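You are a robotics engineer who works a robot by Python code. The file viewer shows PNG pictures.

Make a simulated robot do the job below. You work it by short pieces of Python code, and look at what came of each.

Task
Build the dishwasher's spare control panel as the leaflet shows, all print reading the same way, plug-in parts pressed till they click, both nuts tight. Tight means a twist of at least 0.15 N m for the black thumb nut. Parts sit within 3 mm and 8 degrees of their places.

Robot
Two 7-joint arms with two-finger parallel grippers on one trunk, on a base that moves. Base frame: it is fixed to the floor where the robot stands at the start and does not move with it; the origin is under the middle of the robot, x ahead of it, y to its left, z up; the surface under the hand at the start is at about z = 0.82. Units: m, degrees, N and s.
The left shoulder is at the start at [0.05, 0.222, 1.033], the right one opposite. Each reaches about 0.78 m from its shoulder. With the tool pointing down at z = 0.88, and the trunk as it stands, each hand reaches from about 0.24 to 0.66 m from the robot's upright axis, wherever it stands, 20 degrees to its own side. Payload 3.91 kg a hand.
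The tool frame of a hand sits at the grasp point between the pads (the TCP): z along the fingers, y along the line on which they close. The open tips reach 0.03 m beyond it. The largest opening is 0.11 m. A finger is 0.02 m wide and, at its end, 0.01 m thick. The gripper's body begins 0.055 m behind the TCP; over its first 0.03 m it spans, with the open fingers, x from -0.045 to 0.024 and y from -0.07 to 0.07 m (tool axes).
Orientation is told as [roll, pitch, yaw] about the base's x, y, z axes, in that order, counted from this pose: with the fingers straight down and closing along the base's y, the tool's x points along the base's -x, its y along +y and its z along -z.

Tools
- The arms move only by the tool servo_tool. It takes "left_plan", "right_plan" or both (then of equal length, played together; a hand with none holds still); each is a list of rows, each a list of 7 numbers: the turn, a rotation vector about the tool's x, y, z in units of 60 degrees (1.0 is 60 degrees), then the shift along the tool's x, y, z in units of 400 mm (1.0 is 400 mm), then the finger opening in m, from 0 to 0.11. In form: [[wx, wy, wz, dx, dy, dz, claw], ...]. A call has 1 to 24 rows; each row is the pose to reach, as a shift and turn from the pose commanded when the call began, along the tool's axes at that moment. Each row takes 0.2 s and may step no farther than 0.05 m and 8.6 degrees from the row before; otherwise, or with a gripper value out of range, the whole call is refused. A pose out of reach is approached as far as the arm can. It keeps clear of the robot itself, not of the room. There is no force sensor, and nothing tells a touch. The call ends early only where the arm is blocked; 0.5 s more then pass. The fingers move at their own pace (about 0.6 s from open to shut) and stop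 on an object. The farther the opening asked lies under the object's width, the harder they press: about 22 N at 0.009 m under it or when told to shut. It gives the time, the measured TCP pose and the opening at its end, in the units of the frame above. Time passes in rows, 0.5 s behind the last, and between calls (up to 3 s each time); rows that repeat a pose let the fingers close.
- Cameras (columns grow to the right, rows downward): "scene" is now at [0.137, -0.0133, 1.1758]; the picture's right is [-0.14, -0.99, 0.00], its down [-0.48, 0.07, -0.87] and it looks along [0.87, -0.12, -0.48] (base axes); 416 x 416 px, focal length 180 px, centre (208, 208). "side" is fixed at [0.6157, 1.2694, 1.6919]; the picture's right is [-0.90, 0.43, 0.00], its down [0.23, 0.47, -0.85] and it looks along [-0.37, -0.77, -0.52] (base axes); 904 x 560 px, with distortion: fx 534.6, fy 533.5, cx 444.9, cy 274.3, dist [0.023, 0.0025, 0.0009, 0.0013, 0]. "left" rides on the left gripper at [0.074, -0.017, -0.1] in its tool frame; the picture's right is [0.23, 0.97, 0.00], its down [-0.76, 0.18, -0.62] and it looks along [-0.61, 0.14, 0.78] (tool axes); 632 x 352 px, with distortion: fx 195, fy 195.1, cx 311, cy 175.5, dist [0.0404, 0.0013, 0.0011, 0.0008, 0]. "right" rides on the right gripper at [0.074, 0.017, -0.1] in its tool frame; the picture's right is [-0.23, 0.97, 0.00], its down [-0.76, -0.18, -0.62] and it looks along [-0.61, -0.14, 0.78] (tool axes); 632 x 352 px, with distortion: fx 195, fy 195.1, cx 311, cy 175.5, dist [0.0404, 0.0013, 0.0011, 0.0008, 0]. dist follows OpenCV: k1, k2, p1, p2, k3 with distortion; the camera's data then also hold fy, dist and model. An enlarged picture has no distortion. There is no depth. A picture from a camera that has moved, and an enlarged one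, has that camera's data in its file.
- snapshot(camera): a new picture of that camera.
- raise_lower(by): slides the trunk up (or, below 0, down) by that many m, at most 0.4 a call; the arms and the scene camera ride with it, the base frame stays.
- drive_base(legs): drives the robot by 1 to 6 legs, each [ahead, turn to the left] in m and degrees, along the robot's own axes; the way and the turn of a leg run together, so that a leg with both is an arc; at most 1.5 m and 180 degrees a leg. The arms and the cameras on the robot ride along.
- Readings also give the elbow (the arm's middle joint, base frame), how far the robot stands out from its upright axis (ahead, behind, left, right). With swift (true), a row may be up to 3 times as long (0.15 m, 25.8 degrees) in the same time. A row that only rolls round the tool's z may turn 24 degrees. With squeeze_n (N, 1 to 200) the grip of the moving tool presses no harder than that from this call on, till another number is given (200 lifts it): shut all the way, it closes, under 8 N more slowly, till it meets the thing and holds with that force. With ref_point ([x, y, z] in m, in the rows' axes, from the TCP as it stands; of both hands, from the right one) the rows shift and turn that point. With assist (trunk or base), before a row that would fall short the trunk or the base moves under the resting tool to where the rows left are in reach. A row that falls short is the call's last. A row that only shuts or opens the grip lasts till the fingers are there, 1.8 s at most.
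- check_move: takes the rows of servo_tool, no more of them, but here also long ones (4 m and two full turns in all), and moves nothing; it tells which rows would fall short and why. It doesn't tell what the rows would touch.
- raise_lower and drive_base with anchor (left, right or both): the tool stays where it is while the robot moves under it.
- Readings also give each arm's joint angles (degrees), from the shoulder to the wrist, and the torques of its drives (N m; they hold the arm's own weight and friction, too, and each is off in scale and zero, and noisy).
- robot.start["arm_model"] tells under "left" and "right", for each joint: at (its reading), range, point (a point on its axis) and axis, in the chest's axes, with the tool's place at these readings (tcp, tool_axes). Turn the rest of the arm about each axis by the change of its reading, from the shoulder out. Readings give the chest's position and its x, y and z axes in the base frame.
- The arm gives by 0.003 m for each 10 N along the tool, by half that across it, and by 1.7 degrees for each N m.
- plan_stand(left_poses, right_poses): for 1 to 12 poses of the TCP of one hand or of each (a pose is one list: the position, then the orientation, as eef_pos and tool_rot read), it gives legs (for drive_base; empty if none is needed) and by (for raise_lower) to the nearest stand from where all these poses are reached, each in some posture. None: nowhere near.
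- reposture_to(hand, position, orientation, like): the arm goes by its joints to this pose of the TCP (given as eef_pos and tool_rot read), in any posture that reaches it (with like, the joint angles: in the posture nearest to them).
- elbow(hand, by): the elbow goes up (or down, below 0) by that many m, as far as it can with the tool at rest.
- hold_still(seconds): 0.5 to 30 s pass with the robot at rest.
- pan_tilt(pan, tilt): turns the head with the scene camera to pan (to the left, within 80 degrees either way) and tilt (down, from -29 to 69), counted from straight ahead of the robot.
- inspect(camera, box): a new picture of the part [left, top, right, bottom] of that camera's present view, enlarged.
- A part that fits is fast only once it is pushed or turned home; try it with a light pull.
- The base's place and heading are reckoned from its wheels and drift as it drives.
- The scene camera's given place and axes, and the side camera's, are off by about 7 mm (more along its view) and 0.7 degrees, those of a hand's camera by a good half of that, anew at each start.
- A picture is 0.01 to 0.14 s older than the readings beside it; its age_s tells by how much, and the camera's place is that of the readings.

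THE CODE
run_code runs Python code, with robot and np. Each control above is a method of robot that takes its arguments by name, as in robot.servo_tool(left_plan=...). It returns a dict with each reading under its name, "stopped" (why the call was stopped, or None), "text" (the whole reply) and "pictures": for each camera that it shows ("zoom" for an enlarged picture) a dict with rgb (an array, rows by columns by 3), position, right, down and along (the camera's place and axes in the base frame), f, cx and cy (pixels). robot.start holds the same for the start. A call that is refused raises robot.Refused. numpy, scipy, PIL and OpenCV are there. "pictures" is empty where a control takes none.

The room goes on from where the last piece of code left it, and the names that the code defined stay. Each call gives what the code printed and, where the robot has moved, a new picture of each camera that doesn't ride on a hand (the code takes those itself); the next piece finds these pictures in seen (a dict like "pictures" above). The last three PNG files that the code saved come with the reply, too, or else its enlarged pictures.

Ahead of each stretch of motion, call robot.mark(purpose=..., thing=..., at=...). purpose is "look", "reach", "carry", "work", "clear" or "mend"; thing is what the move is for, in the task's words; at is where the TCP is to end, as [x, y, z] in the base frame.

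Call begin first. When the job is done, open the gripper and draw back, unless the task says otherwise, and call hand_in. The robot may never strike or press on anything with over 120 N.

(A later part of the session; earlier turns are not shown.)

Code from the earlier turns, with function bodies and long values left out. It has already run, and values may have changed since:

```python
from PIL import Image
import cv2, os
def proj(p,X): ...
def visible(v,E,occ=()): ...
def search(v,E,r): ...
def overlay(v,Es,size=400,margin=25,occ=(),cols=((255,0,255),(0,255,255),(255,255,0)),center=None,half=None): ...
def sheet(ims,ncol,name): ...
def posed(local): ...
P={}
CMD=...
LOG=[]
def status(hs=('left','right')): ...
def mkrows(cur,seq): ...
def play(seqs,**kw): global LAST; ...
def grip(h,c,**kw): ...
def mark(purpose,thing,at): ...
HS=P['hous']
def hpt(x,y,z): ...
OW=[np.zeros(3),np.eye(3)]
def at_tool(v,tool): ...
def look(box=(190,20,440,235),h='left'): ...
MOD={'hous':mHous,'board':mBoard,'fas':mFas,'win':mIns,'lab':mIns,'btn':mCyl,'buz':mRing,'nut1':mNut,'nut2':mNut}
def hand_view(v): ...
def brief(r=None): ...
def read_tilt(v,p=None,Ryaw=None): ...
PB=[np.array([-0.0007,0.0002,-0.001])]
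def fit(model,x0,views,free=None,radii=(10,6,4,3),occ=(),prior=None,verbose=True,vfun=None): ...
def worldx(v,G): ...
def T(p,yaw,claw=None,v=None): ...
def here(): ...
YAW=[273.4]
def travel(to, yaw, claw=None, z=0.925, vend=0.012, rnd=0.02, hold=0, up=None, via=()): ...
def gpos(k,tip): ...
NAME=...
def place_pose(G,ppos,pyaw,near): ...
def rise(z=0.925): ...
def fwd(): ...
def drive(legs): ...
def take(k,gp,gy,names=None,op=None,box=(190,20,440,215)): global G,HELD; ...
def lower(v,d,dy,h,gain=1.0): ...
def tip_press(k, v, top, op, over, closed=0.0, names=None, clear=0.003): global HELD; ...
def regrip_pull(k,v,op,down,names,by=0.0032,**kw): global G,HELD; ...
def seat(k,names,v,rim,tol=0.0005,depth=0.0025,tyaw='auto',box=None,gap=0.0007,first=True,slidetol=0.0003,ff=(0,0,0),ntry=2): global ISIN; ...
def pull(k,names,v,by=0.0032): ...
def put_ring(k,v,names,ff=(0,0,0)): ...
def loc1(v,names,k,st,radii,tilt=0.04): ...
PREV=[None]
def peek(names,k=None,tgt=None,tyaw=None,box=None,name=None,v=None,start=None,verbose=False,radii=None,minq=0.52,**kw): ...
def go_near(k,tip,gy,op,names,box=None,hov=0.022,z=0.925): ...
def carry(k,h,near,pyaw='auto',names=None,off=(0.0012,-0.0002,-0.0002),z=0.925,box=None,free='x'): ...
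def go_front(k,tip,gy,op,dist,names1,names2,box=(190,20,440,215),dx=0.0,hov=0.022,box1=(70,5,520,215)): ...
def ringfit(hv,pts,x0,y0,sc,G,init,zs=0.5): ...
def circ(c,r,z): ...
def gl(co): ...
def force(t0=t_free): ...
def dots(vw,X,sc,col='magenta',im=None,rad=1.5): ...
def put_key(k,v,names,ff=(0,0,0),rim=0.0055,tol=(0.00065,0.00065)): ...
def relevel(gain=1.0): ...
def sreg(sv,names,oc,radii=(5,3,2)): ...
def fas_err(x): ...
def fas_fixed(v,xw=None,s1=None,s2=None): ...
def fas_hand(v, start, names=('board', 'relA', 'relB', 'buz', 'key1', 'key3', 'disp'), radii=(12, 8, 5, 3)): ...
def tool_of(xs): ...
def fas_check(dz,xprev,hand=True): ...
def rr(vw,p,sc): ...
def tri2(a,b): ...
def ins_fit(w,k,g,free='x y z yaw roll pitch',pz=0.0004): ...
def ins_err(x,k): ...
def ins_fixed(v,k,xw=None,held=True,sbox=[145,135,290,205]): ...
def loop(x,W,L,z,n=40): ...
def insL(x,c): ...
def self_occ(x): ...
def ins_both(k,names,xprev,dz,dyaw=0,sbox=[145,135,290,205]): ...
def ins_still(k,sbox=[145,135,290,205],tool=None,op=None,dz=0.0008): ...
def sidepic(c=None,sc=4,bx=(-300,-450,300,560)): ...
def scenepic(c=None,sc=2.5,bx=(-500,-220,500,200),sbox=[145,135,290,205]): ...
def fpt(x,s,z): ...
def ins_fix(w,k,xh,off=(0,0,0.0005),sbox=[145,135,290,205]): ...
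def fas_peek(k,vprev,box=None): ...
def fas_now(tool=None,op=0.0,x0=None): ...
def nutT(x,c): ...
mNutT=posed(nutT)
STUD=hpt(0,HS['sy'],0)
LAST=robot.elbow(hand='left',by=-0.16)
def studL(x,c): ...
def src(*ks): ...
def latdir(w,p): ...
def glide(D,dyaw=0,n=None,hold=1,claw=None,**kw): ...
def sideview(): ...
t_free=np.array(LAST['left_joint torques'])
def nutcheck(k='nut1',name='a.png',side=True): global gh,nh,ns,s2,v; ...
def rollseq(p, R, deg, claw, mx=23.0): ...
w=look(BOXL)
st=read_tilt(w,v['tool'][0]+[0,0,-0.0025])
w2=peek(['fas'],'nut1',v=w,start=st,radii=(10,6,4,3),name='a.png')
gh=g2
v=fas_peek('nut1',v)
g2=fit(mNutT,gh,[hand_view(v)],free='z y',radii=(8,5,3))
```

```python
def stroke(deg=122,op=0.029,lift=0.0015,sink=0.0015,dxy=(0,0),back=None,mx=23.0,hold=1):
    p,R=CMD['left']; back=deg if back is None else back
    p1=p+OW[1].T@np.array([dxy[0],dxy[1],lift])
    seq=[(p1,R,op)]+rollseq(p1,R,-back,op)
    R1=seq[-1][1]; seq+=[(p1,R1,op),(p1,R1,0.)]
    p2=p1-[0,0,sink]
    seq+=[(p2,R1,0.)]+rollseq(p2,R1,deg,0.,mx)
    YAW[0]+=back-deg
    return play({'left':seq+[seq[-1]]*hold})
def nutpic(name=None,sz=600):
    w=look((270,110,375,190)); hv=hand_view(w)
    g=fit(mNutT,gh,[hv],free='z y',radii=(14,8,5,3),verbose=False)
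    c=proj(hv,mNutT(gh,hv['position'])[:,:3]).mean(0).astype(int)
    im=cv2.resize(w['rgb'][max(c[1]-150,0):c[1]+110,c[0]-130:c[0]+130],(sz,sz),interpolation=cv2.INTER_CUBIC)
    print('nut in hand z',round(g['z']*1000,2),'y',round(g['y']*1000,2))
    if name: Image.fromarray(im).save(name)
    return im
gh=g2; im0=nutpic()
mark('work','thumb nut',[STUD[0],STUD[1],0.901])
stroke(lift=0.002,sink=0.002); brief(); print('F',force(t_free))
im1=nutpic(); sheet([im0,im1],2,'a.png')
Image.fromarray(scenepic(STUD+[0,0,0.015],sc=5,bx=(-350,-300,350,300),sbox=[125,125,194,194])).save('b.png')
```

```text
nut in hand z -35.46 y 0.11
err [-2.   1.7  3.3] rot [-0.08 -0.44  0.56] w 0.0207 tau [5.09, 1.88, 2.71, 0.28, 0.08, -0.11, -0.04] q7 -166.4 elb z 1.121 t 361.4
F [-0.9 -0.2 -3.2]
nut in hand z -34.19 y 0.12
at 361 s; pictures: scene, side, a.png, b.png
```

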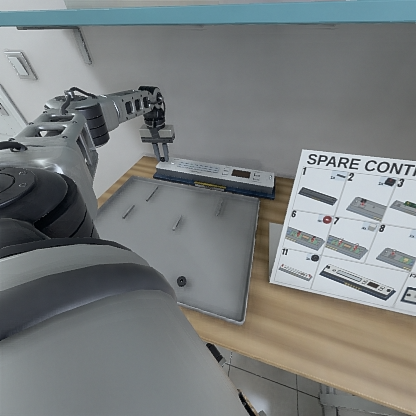

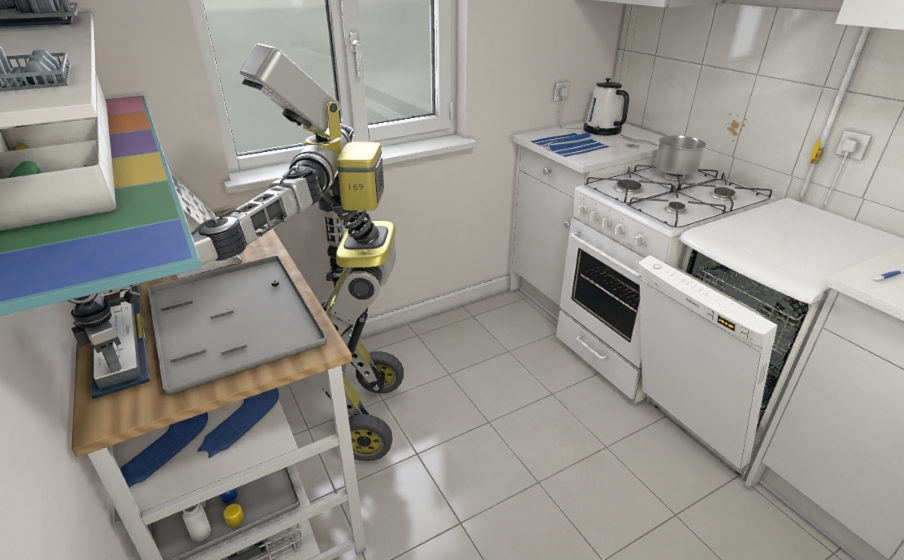

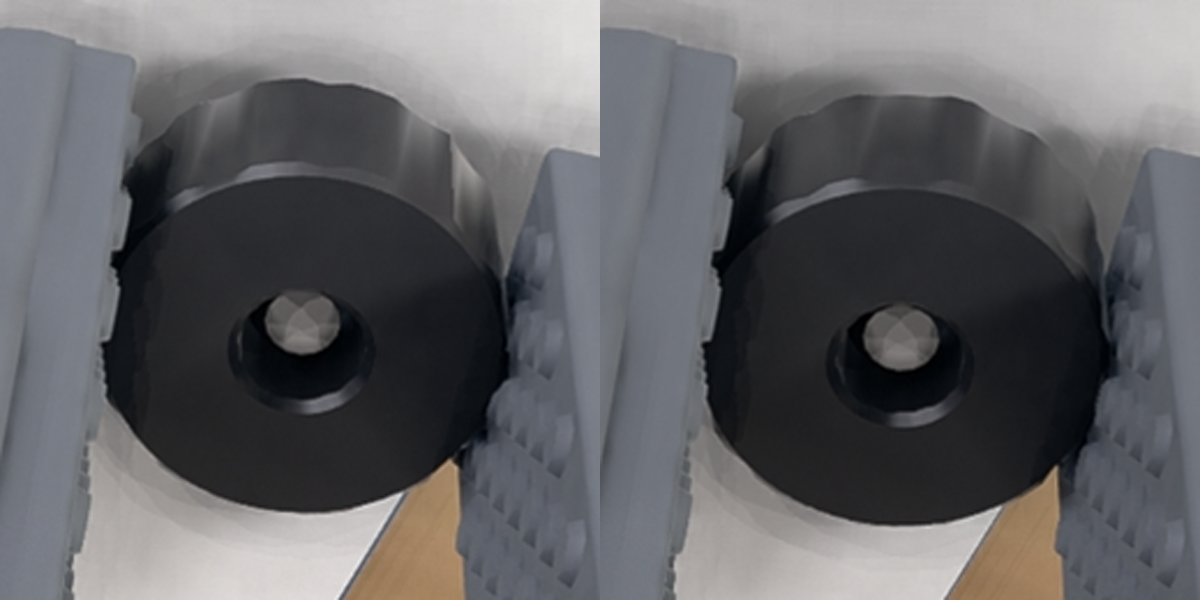

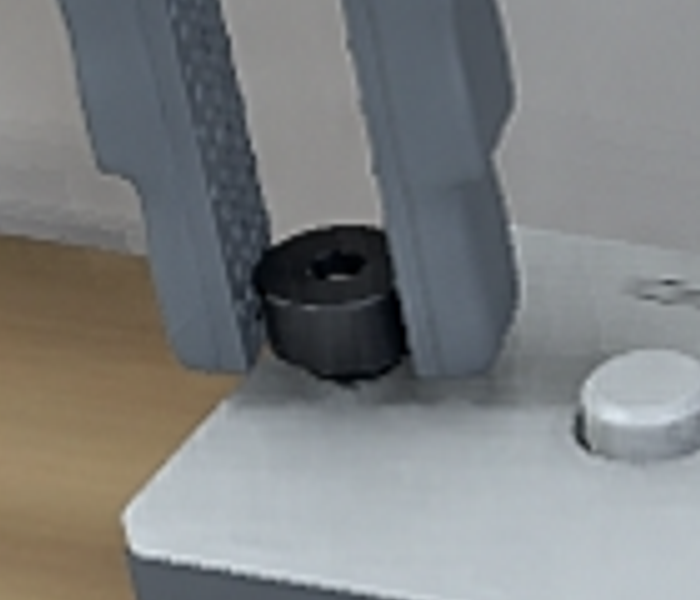

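```python
mTip=posed(lambda x,c: circ(x['r'],0.,n=24))
TIP={'x':0,'y':0,'z':0,'r':0.0021}
def nutmeas(sz=400):
    global gh
    w=look((270,110,375,190)); hv=hand_view(w)
    gh=fit(mNutT,gh,[hv],free='z y',radii=(14,8,5,3),verbose=False)
    top=np.array([gh['x'],gh['y'],gh['z']+gh['H']]); c=proj(hv,top[None])[0]
    # bright stud tip inside the bore
    g=cv2.GaussianBlur(w['rgb'].astype(np.float32).mean(2),(0,0),1.0); Y,X=np.mgrid[:g.shape[0],:g.shape[1]]
    m=((X-c[0])/27)**2+((Y-c[1]+4)/27)**2<1; thr=(np.percentile(g[m],90)+np.percentile(g[m],10))/2
    n,lab,stt,cen=cv2.connectedComponentsWithStats(((g>thr)&m).astype(np.uint8)); j=1+stt[1:,4].argmax(); q=cen[j]+0.5
    k=(proj(hv,(top-[0,0,0.001])[None])[0]-c); depth=(q-c)@k/(k@k)
    c=c.astype(int); im=cv2.resize(w['rgb'][max(c[1]-150,0):c[1]+110,c[0]-130:c[0]+130],(sz,sz),interpolation=cv2.INTER_CUBIC)
    print('   nut in hand z %.2f y %.2f  tip depth %.2f (area %d)'%(gh['z']*1000,gh['y']*1000,depth,stt[j,4]))
    return im,depth
ims=[];im,d0=nutmeas(); ims.append(im); DEP=[d0]
mark('work','thumb nut',[STUD[0],STUD[1],0.900])
for i in range(3):
    stroke(lift=0.0012,sink=0.0014); brief()
    im,d=nutmeas(); ims.append(im); DEP.append(d)
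    if DEP[-2]-d<0.15: break
sheet(ims,2,'a.png')
Image.fromarray(scenepic(STUD+[0,0,0.015],sc=5,bx=(-350,-300,350,300),sbox=[125,125,194,194])).save('b.png')
```

```text
nut in hand z -34.19 y 0.13  tip depth 2.46 (area 699)
err [-1.3  1.8  2.8] rot [ 0.15 -0.16  0.06] w 0.0205 tau [5.5, 2.44, 2.61, 0.14, 0.03, 0.22, -0.04] q7 -167.0 elb z 1.1221 t 365.8
   nut in hand z -34.61 y 0.20  tip depth 2.21 (area 710)
err [-1.8  1.7  2.7] rot [-0.03  0.1  -0.04] w 0.0204 tau [6.15, 2.57, 3.17, -0.35, -0.12, -0.81, -0.04] q7 -167.5 elb z 1.1193 t 370.5
   nut in hand z -34.01 y 0.11  tip depth 1.81 (area 717)
err [-1.5  1.9  2.8] rot [-0.14 -0.25 -0.04] w 0.0204 tau [4.94, 2.4, 2.87, -0.01, -0.04, 0.19, -0.04] q7 -167.3 elb z 1.1191 t 374.9
   nut in hand z -34.88 y 0.15  tip depth 1.57 (area 725)
at 375 s; pictures: scene, side, a.png, b.png
```

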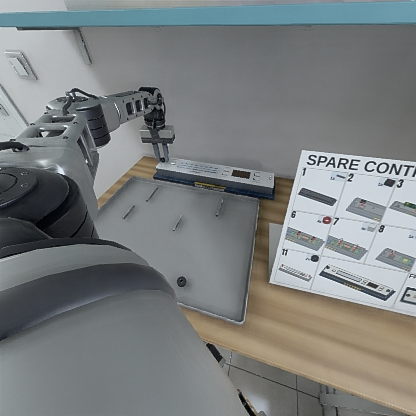

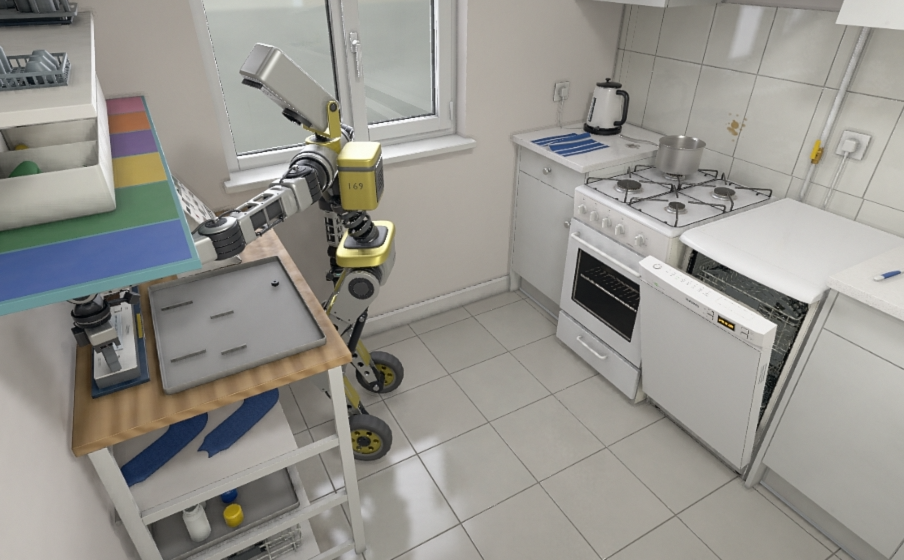

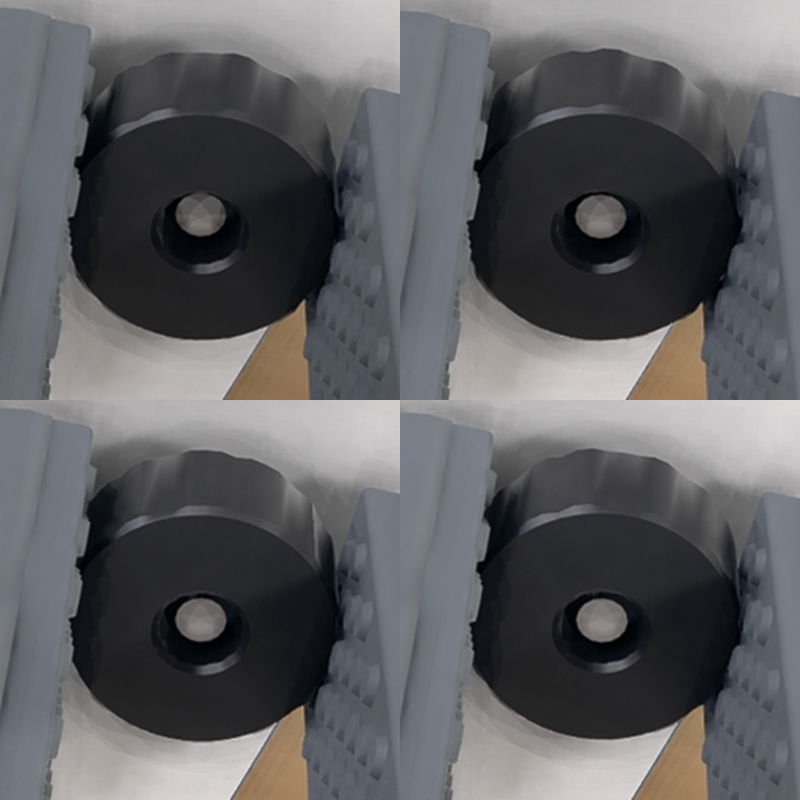

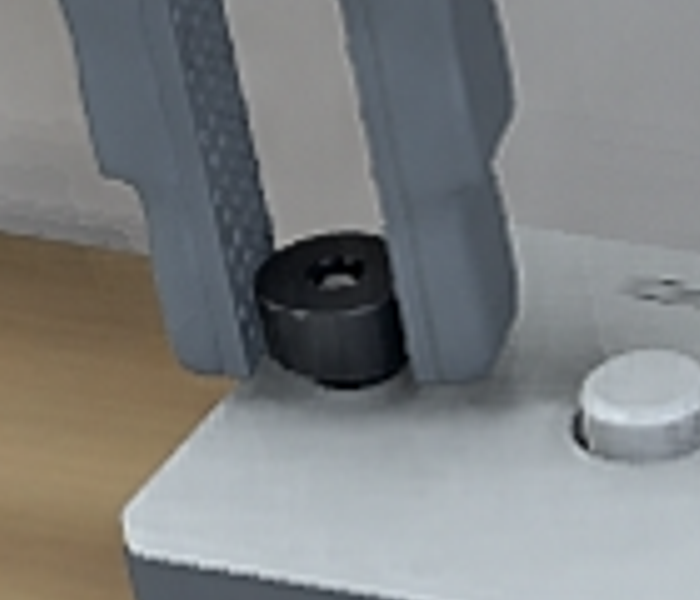

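```python
ims=[]
for i in range(4):
    stroke(lift=0.001,sink=0.0013); brief()
    im,d=nutmeas(); ims.append(im); DEP.append(d)
    if DEP[-2]-d<0.15 or abs(LAST['left_joint torques'][6])>0.15: break
sheet(ims,2,'a.png')
Image.fromarray(scenepic(STUD+[0,0,0.015],sc=5,bx=(-350,-300,350,300),sbox=[125,125,194,194])).save('b.png')
```

```text
err [-1.8  1.7  3.1] rot [-0.01 -0.32  0.46] w 0.0204 tau [5.34, 2.45, 2.69, 0.32, 0.27, 0.82, -0.01] q7 -166.5 elb z 1.1194 t 379.3
   nut in hand z -34.93 y 0.14  tip depth 1.10 (area 729)
err [-1.9  0.8  2.4] rot [ 0.02 -0.41  0.26] w 0.0204 tau [5.17, 3.12, 2.94, 0.25, 0.05, 0.01, -0.04] q7 -166.6 elb z 1.1194 t 383.8
   nut in hand z -34.64 y 0.15  tip depth 0.79 (area 734)
err [-2.1 -0.2  3.1] rot [-0.07 -0.12  0.36] w 0.0205 tau [5.19, 4.48, 2.96, -1.08, -0.67, -0.53, -0.03] q7 -166.9 elb z 1.1215 t 388.3
   nut in hand z -34.23 y 0.06  tip depth 0.36 (area 734)
err [-2.1  0.2  3.3] rot [-0.01 -0.32  0.26] w 0.0204 tau [4.67, 1.43, 2.52, -0.14, 0.11, -0.03, 0.03] q7 -166.8 elb z 1.1191 t 393.0
   nut in hand z -35.87 y 0.22  tip depth 0.34 (area 785)
at 393 s; pictures: scene, side, a.png, b.png
```

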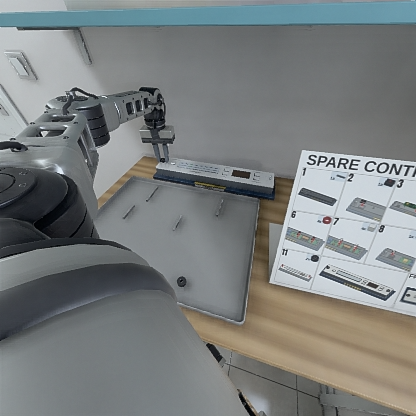

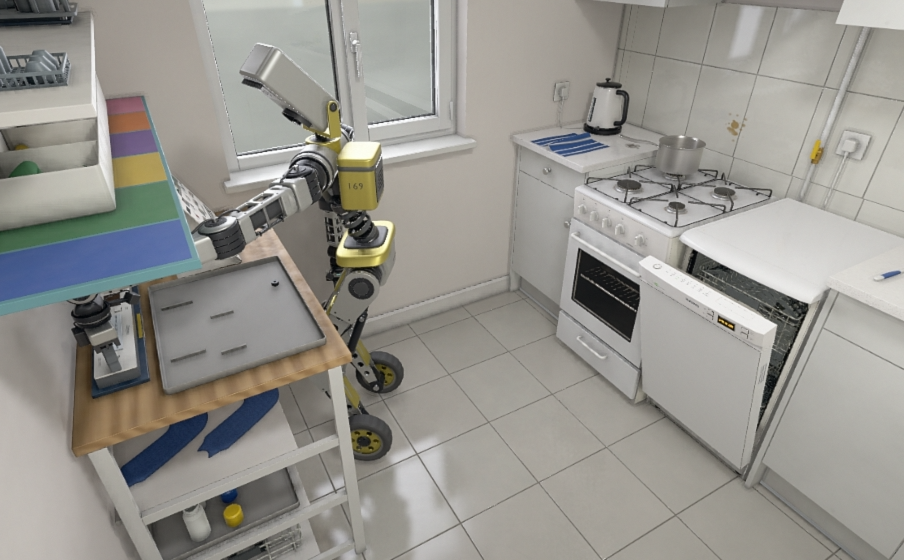

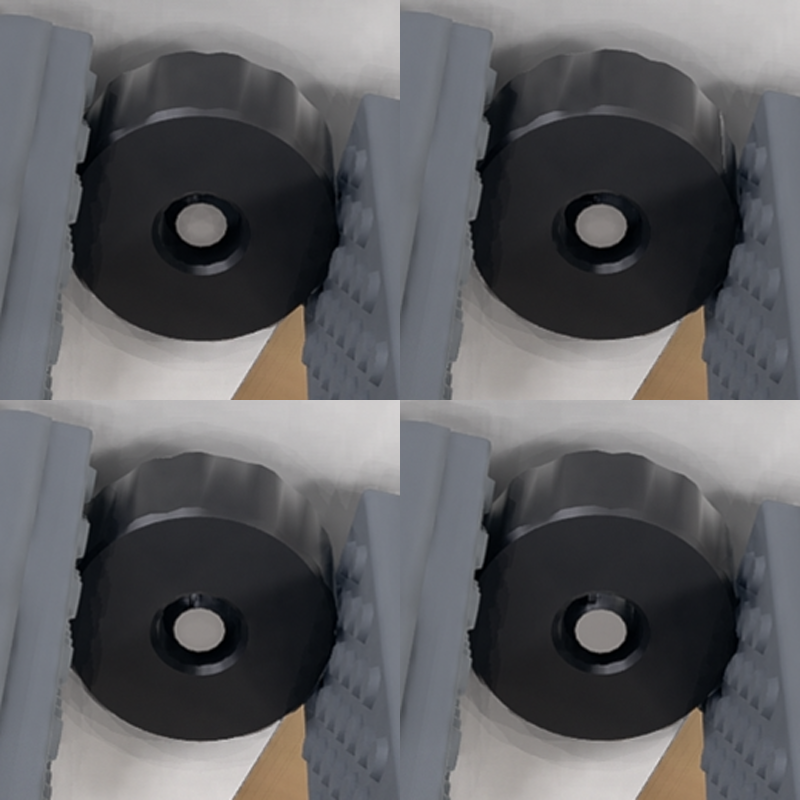

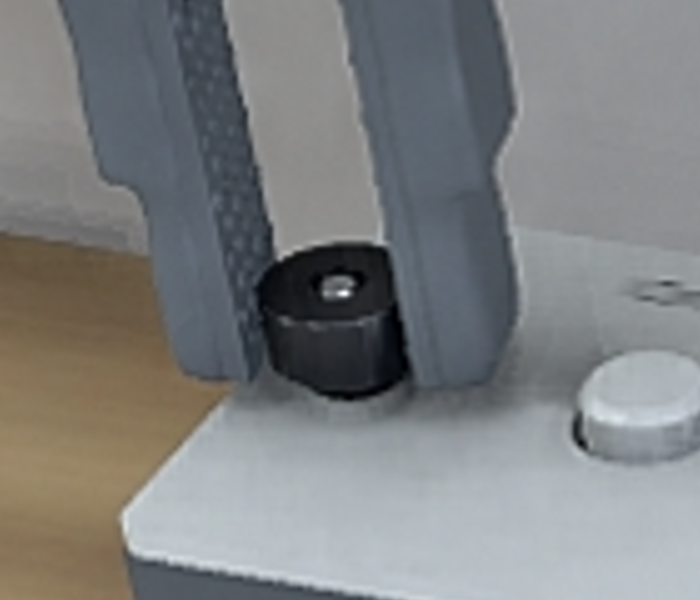

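```python
ims=[]
for i in range(2):
    stroke(lift=0.0006,sink=0.0012); brief()
    im,d=nutmeas(); ims.append(im); DEP.append(d)
    if abs(LAST['left_joint torques'][6])>0.13: break
sheet(ims,2,'a.png')
Image.fromarray(scenepic(STUD+[0,0,0.015],sc=5,bx=(-350,-300,350,300),sbox=[125,125,194,194])).save('b.png')
```

```text
err [-3.  -0.2  3.5] rot [-0.16 -0.15  0.46] w 0.0204 tau [5.78, 2.52, 3.2, 0.23, -0.1, 0.03, -0.21] q7 -166.7 elb z 1.1193 t 397.7
   nut in hand z -33.81 y 0.11  tip depth 0.16 (area 847)
at 398 s; pictures: scene, side, a.png, b.png
```

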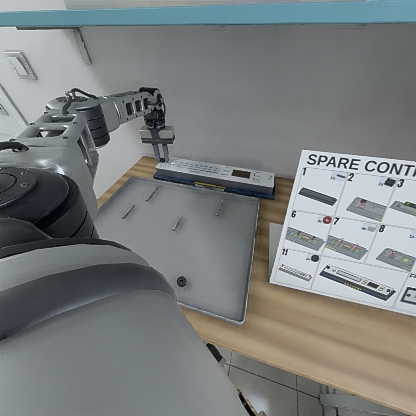

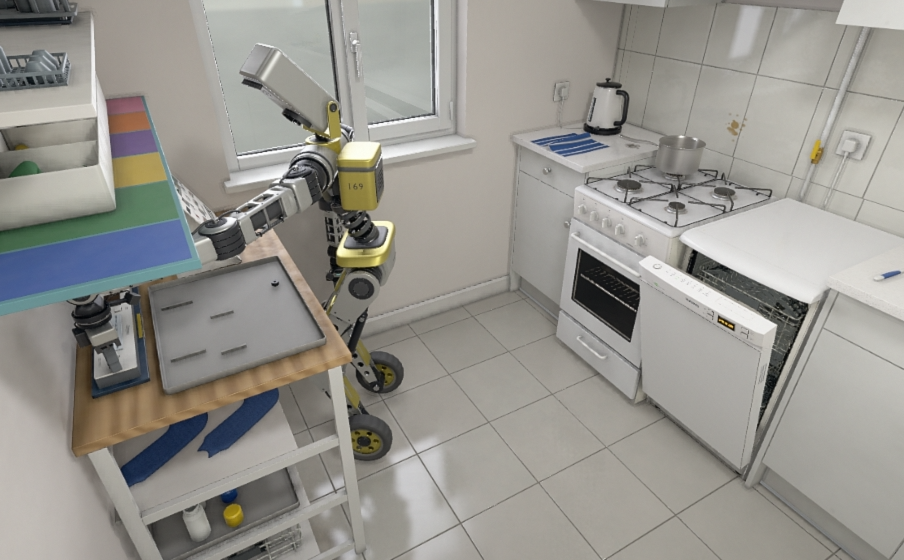

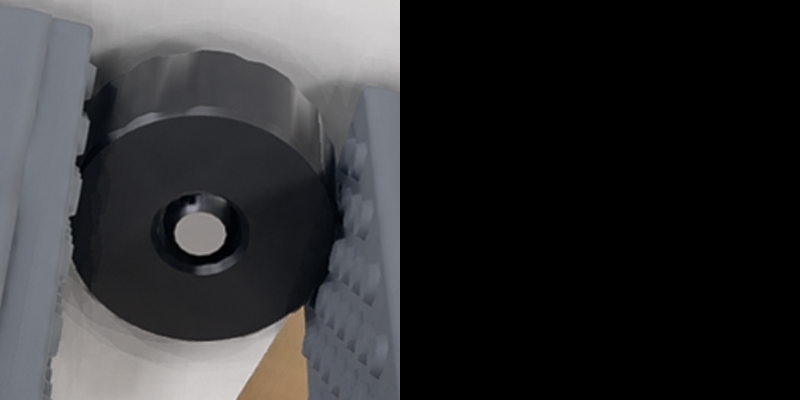

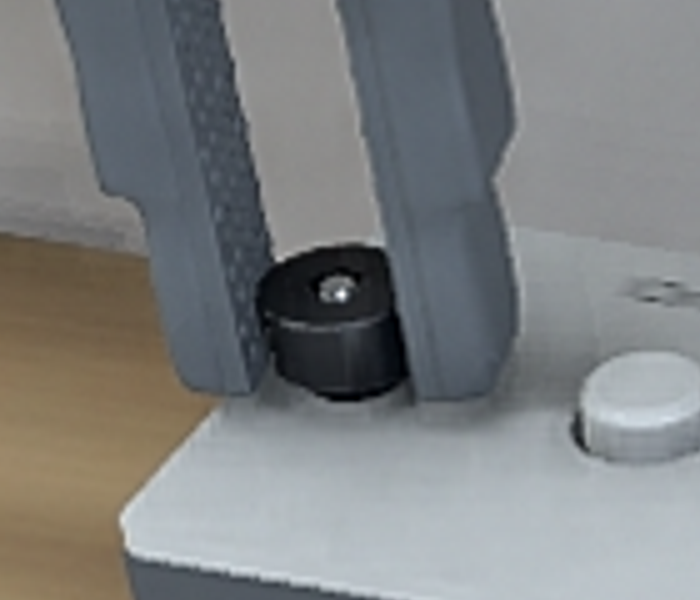

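```python
def regrip(back,op=0.029,lift=0.0):
    p,R=CMD['left']; p1=p+[0,0,lift]
    seq=[(p1,R,op)]+rollseq(p1,R,-back,op); R1=seq[-1][1]; seq+=[(p1,R1,op),(p1,R1,0.)]; YAW[0]+=back
    return play({'left':seq})
def turn(deg,sink=0.,mx=23.,hold=0):
    p,R=CMD['left']; p=p-[0,0,sink]; seq=([(p,R,0.)] if sink else [])+rollseq(p,R,deg,0.,mx); YAW[0]-=deg
    return play({'left':seq+[seq[-1]]*hold})
def nutzoom(sz=500):
    w=look((270,110,375,169)); hv=hand_view(w); c=proj(hv,np.array([[gh['x'],gh['y'],gh['z']+gh['H']]]))[0].astype(int)
    im=w['rgb'][max(c[1]-140,0):c[1]+40,c[0]-120:c[0]+120].astype(np.float32); im=(255*(im/255)**0.6).astype(np.uint8)
    return cv2.resize(im,(sz,int(sz*im.shape[0]/im.shape[1])),interpolation=cv2.INTER_CUBIC)
mark('work','thumb nut',[STUD[0],STUD[1],0.898])
regrip(60); brief(); ims=[nutzoom()]
turn(12); brief(); ims.append(nutzoom())
turn(12); brief(); ims.append(nutzoom())
sheet(ims,2,'a.png')
```

```text
err [-2.2  2.5  1.2] rot [ 0.1  -0.02  0.36] w 0.0204 tau [6.72, 1.71, 3.42, 0.25, 0.11, -0.39, 0.09] q7 -106.9 elb z 1.116 t 399.9
err [-2.1  2.5  1.2] rot [0.   0.   0.66] w 0.0204 tau [6.56, 1.41, 3.65, -0.29, -0.27, -0.67, -0.26] q7 -118.8 elb z 1.1212 t 400.7
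err [-2.3  2.2  1.2] rot [ 0.24 -0.18  0.56] w 0.0208 tau [6.84, 1.09, 4.14, -0.04, 0.11, -0.29, -0.29] q7 -130.3 elb z 1.1193 t 401.4
at 401 s; pictures: scene, side, a.png
```

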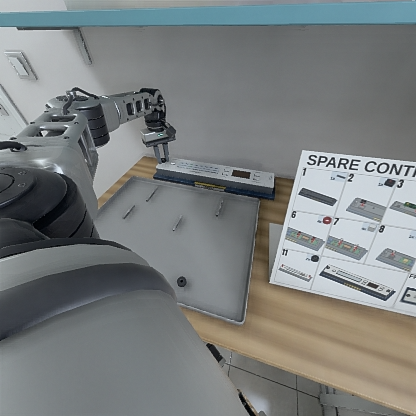

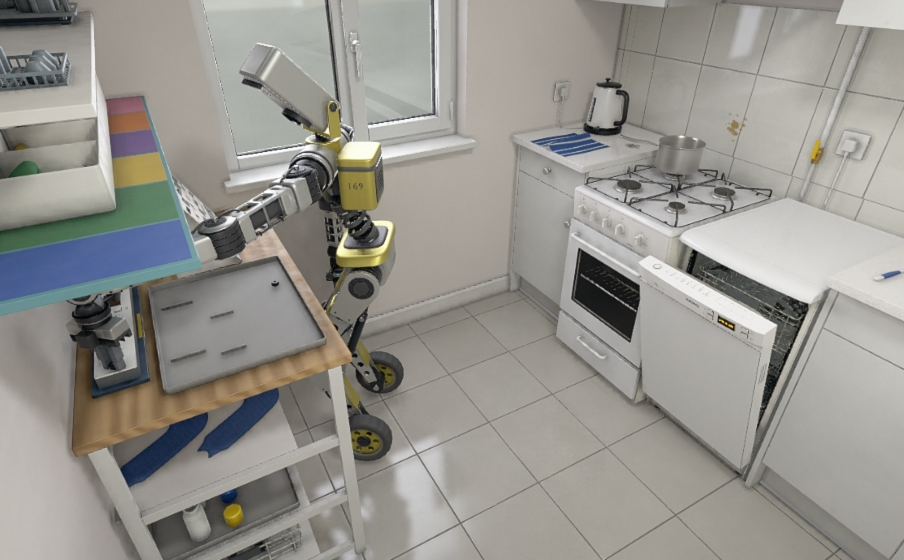

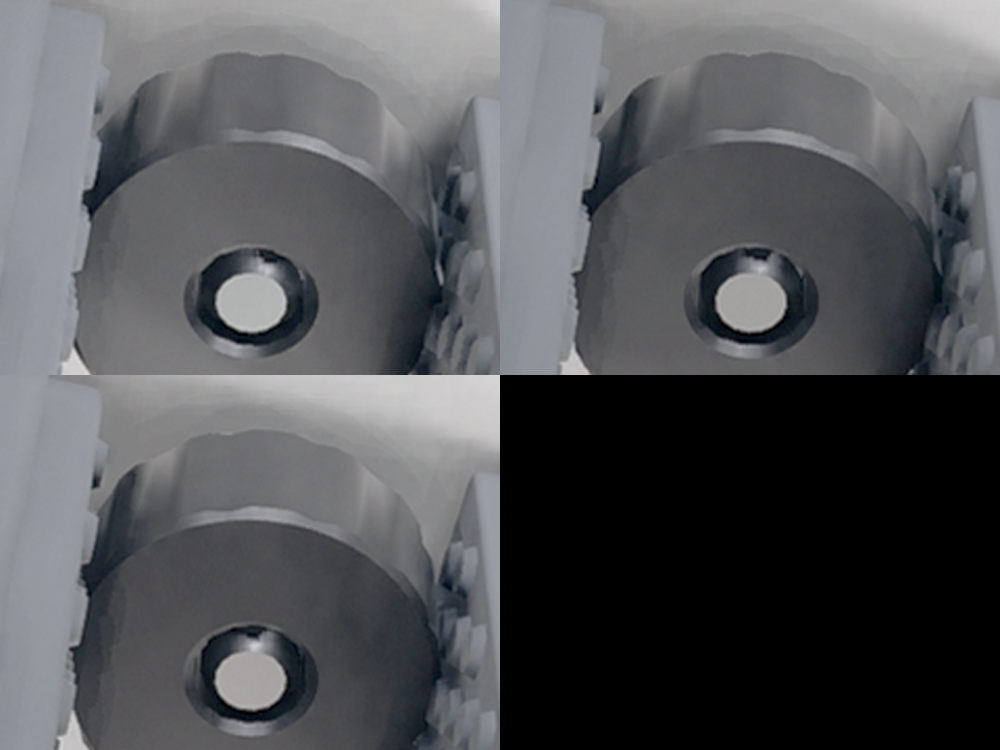

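```python
mark('clear','thumb nut',[STUD[0],STUD[1],0.93])
grip('left',0.036); brief(); imA=nutzoom()
HELD=set(); P['nut1']=dict(P['nut1'],x=STUD[0],y=STUD[1],z=0.8665+0.0015)
rise(0.928); brief()
print(list(P.keys())); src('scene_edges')
for c,r in LOG[-40:-18]: print(r['t'],np.round(r['left_eef_pos'] if 'left_eef_pos' in r else c['left'][0],3),r['left_tool_rot'],r['left_elbow'],r['left_joint angles'],r['robot x, y, heading'])
w=look((230,20,420,200)); Image.fromarray(w['rgb']).save('a.png')
Image.fromarray(sidepic(STUD+[0,0,0.012],sc=4,bx=(-350,-400,350,400))).save('b.png')
```

```text
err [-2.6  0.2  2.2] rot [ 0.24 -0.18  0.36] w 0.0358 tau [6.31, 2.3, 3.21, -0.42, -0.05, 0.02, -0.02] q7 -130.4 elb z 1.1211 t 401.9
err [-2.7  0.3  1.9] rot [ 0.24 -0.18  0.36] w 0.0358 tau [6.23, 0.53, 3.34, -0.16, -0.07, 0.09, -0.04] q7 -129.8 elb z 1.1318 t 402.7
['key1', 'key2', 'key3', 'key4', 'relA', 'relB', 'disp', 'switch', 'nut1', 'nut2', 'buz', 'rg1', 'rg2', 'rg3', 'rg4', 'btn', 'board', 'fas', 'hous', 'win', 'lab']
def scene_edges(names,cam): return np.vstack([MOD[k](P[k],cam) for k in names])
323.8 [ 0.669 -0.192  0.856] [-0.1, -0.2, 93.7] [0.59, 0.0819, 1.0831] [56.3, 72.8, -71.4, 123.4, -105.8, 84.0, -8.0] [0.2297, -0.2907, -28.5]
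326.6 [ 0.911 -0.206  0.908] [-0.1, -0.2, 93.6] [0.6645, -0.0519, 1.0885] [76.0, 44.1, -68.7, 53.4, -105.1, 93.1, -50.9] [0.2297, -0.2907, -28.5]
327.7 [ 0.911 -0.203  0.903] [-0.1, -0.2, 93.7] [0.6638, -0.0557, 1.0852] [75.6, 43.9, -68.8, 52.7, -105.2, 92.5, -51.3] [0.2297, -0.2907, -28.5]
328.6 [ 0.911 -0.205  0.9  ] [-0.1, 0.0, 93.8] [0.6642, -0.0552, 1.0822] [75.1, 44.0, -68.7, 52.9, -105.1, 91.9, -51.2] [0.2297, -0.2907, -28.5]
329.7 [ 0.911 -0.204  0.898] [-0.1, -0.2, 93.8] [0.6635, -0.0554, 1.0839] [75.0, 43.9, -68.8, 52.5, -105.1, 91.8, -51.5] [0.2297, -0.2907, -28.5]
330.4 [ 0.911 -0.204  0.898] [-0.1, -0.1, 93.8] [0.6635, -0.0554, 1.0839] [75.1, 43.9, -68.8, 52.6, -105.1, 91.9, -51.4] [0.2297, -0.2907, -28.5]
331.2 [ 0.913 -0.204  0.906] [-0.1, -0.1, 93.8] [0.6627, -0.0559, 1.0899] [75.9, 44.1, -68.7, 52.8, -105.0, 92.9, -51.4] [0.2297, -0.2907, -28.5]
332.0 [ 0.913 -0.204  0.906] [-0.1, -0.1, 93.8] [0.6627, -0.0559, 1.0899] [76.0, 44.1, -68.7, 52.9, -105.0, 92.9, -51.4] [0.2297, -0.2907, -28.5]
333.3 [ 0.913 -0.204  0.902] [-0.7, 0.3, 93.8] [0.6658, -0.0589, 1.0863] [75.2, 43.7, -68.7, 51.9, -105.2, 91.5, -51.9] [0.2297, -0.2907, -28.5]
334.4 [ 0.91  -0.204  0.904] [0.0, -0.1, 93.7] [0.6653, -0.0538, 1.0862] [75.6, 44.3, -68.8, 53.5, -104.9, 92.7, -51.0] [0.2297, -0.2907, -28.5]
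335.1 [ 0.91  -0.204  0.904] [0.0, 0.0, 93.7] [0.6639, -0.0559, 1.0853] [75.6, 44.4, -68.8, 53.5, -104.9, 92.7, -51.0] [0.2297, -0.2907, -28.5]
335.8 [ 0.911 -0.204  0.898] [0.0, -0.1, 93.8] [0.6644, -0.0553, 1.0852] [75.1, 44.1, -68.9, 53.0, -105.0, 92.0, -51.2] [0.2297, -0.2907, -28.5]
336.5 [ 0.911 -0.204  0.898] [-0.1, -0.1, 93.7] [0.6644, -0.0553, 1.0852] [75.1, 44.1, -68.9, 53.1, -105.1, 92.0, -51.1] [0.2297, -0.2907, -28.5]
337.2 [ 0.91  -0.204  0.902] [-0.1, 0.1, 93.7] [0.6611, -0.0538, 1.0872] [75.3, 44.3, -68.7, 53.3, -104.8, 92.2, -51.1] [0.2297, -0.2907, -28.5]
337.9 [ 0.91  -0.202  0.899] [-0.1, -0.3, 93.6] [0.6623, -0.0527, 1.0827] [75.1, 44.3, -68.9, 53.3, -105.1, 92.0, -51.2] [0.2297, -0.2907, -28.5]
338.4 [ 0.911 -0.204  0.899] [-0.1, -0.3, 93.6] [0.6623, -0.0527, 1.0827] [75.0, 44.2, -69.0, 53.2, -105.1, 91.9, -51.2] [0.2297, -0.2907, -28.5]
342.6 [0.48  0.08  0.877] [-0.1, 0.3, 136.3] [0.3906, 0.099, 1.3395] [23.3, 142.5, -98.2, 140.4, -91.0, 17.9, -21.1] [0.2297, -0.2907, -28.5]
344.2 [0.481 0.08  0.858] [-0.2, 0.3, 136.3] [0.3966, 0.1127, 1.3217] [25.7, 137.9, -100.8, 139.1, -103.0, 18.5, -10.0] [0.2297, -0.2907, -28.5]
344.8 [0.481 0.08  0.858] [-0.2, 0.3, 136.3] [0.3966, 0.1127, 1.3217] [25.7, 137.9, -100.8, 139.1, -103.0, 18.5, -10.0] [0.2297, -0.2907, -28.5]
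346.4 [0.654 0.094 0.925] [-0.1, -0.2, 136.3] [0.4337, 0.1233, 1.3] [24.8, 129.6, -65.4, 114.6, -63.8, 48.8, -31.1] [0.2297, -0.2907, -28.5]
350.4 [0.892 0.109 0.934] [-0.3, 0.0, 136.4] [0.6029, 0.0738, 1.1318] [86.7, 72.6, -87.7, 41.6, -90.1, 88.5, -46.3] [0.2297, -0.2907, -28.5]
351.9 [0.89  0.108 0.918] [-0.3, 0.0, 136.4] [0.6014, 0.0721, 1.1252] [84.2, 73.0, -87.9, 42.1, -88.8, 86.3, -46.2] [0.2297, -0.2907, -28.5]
at 403 s; pictures: scene, side, a.png, b.png
```

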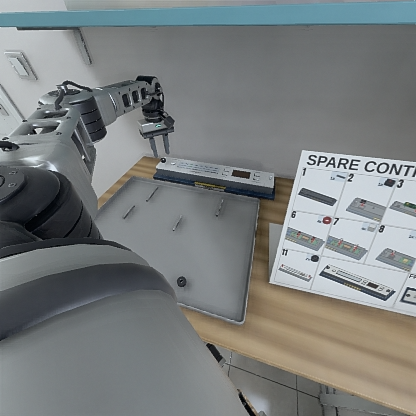

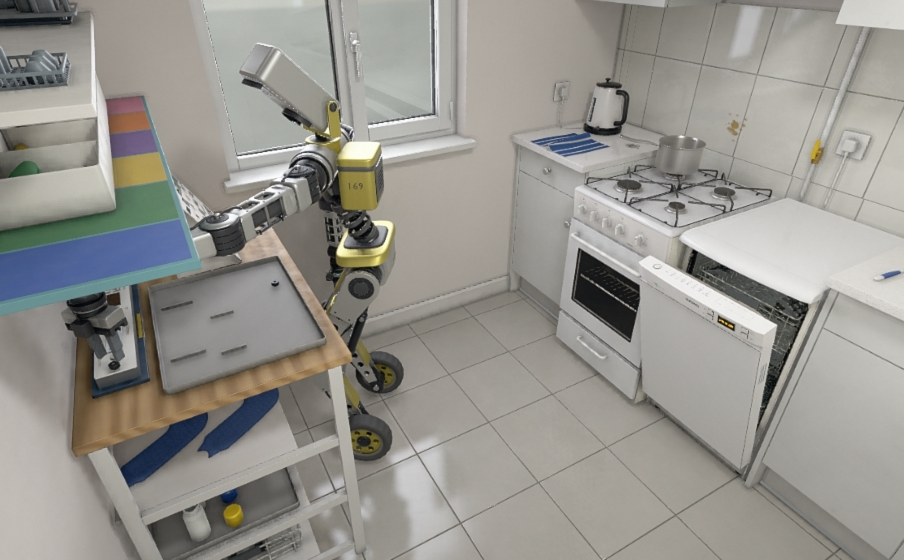

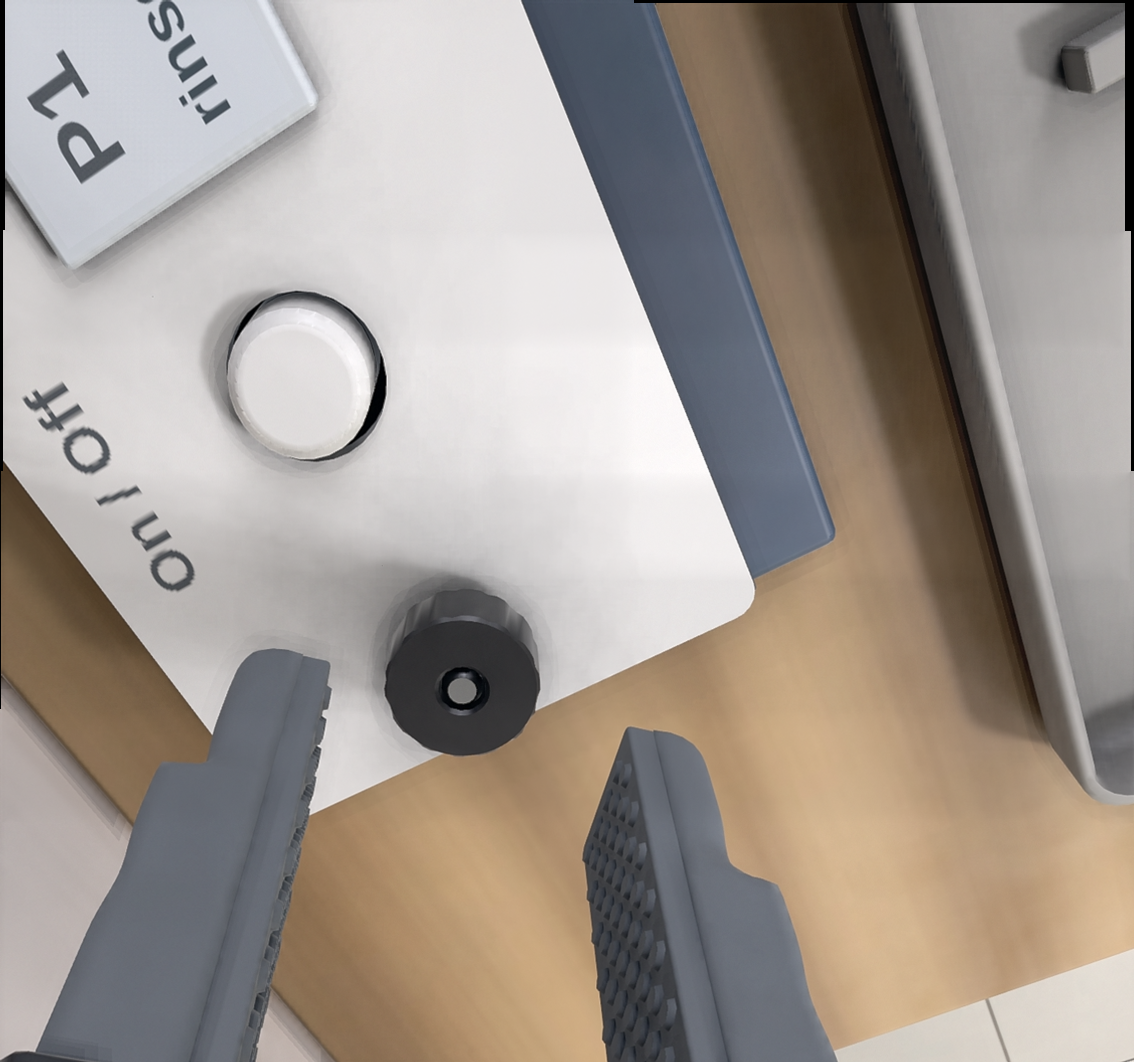

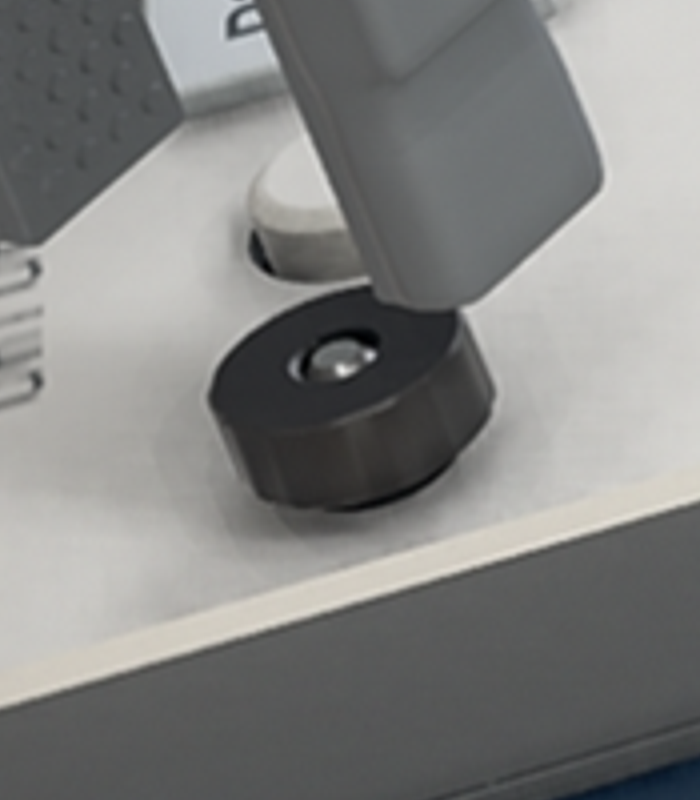

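```python
NAME['nut2']='thumb nut'
k='nut2'; gp=gpos(k,0.0042); gy=136
mark('reach',NAME[k],gp+[0,0,0.022])
drive([[-0.14,0]]); PREV[0]=None
p,_=here(); print(p,YAW,LAST['robot x, y, heading'])
travel(gp+[0,0,0.022],gy,0.042,z=0.925); brief(); status(('left',))
w=look((250,60,390,200)); w.update(at_tool(w,read_tilt(w,(w['meas'][0]+w['camtool'][0])/2+PB[0])))
n0=dict(P[k]); best=None
for dx in(-0.005,0,0.005):
    for dy in(-0.005,0,0.005):
        x=fit(MOD[k],dict(n0,x=n0['x']+dx,y=n0['y']+dy),[w],free='x y',radii=(20,10,6,3),verbose=False)
        E=MOD[k](x,w['position']); m=visible(w,E,()); q,n,wt=search(w,E[m],3); e=abs(((proj(w,E[m,:3])-q)*n).sum(1)); g=float((np.exp(-0.5*(e/1.2)**2)*(wt>0.2)).mean())
        if best is None or g>best[0]: best=(g,x)
x1=fit(MOD[k],best[1],[w],free='x y',radii=(4,3)); x2=fit(MOD[k],x1,[w],free='x y z',radii=(4,3,2)); print(best[0],w['tool'][0],w['cmd'][0])
Image.fromarray(overlay(w,MOD[k](x2,w['position']),700,150)).save('a.png')
```

```text
base [0.1112, -0.2247, -28.4] chest [0.1072, -0.2264, 1.1367]
[0.7721 0.1638 0.9307] [52] [0.1112, -0.2247, -28.4]
err [ 1.6  0.1 -3.9] rot [ 0.57 -0.27  0.06] w 0.042 tau [5.67, 1.08, 4.18, 1.29, 0.0, 0.03, -0.03] q7 50.1 elb z 1.1113 t 408.5
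left pos [ 0.4949 -0.1612  0.8745] rpy [-0.6, -0.2, 136.2] err mm [ 1.6  0.1 -3.9] rot [ 0.57 -0.27  0.06] w 0.042 elbow [0.493, 0.1211, 1.1113] q [78.0, 68.4, -93.6, 132.7, -103.6, 82.7, 50.1]
t 408.5 base [0.1043, -0.2269, -28.7] chest [0.1069, -0.2262, 1.1367] stopped None
x=495.97(0.03) y=-169.54(0.03) | n 80 / 83 inl 0.66 med 0.74
x=495.59(0.14) y=-169.36(0.09) z=821.98(0.30) | n 75 / 83 inl 0.80 med 0.47
0.6636794531467668 [ 0.4986 -0.1681  0.8735] [ 0.4967 -0.1688  0.8789]
at 409 s; pictures: scene, side, a.png
```

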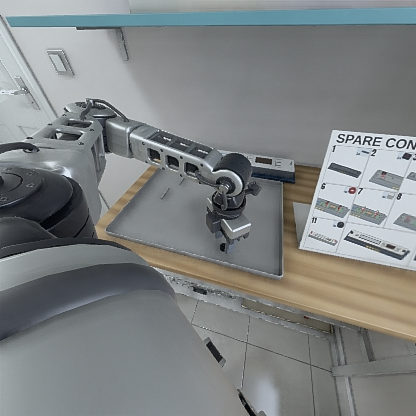

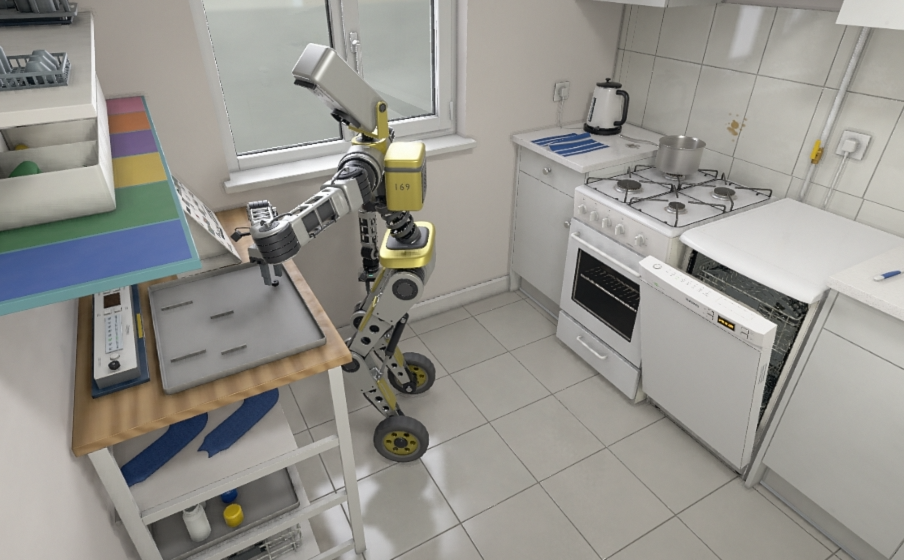

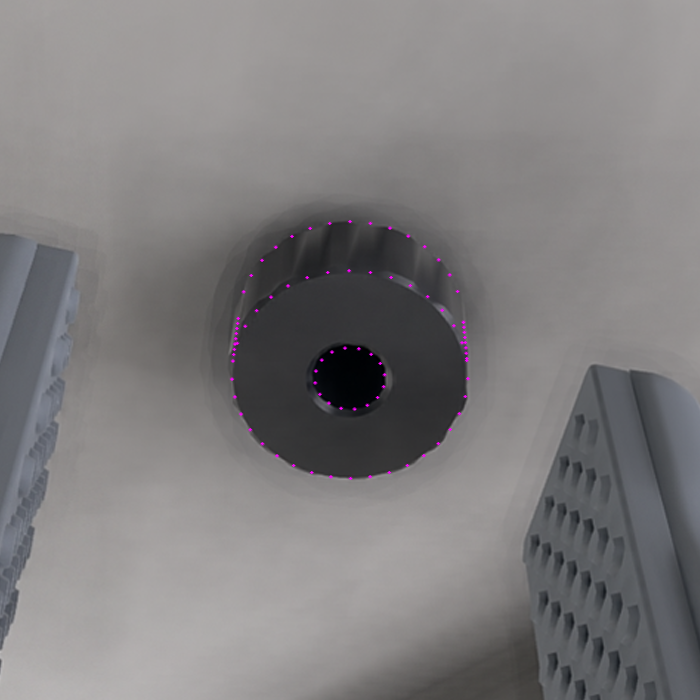

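```python
D=np.array([x2['x']+0.0002,x2['y'],x2['z']+0.0003+0.0342])-w['tool'][0]; print(D*1000)
mark('reach',NAME[k],gp)
glide(D,hold=0); grip('left',0.0); brief()
HELD={k}; G=dict(P[k],x=0.,y=0.,z=-0.0342,yaw=0.)
w=look((270,110,375,190)); hv=hand_view(w)
gh=fit(mNutT,G,[hv],free='x y z',radii=(14,8,5,3)); g3=fit(MOD[k],gh,[hv],free='x y z',radii=(4,3))
Image.fromarray(overlay(hv,MOD[k](g3,hv['position']),700,80)).save('a.png')
```

```text
[ -2.7992  -1.2659 -16.971 ]
err [ 2.1 -0.7 -2.4] rot [ 0.57 -0.27  0.06] w 0.021 tau [5.42, 1.95, 3.85, 1.6, -0.09, 0.0, 0.02] q7 50.9 elb z 1.1023 t 410.8
x=0.95(0.29) y=0.06(0.08) z=-34.86(0.43) | n 55 / 58 inl 0.65 med 0.71
x=1.14(0.19) y=0.10(0.06) z=-35.14(0.31) | n 50 / 54 inl 0.74 med 0.52
at 411 s; pictures: scene, side, a.png
```

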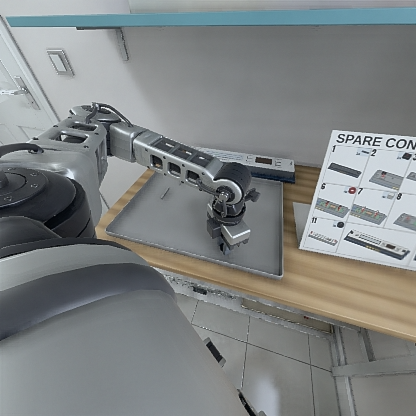

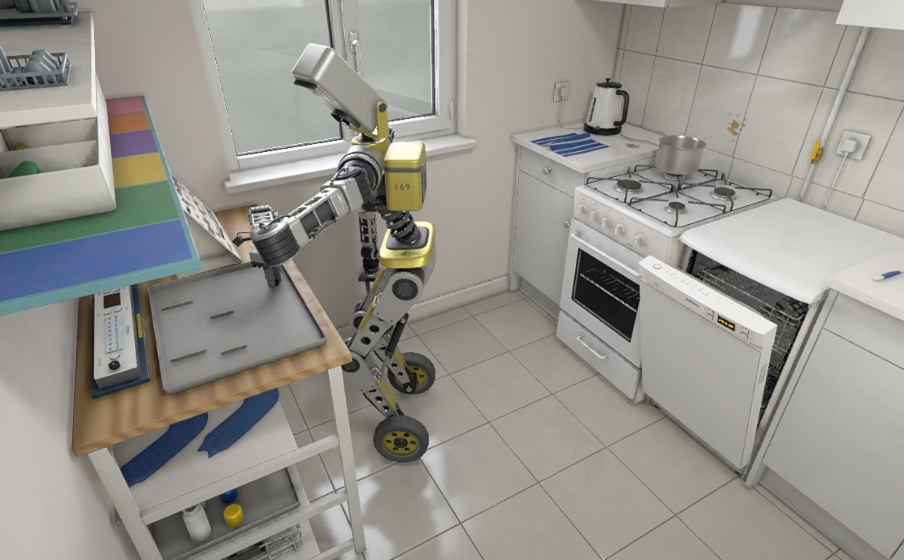

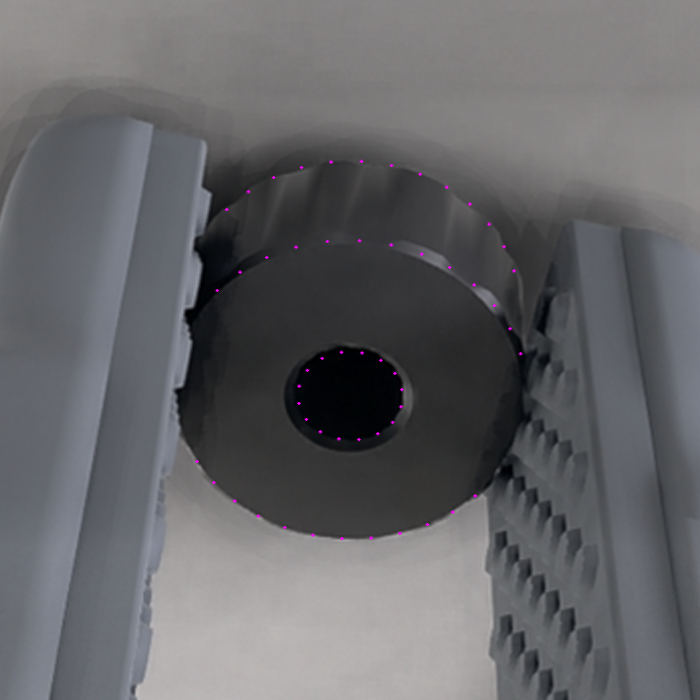

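```python
G=dict(P[k],x=0.0008,y=0.0001,z=-0.0346,yaw=0.); gh=dict(G)
STUD1=STUD.copy(); STUD=hpt(0,-HS['sy'],0); dist=0.138
tp,ty=place_pose(G,[STUD[0],STUD[1],0.8814+0.014],None,136); print(tp)
q=tp-fwd()*dist
for zz,yy in((0.93,136),(0.897,138),(0.897,60),(0.897,-18)):
    a=T([q[0],q[1],zz],yy); print(zz,yy,robot.check_move(left_plan=mkrows(CMD['left'],[(a[0],a[1],0.)]))['text'][:200])
```

```text
[ 0.9207 -0.3166  0.93  ]
0.93 136 every row is in reach
0.897 138 every row is in reach
0.897 60 every row is in reach
0.897 -18 every row is in reach
at 411 s; pictures: scene, side
```

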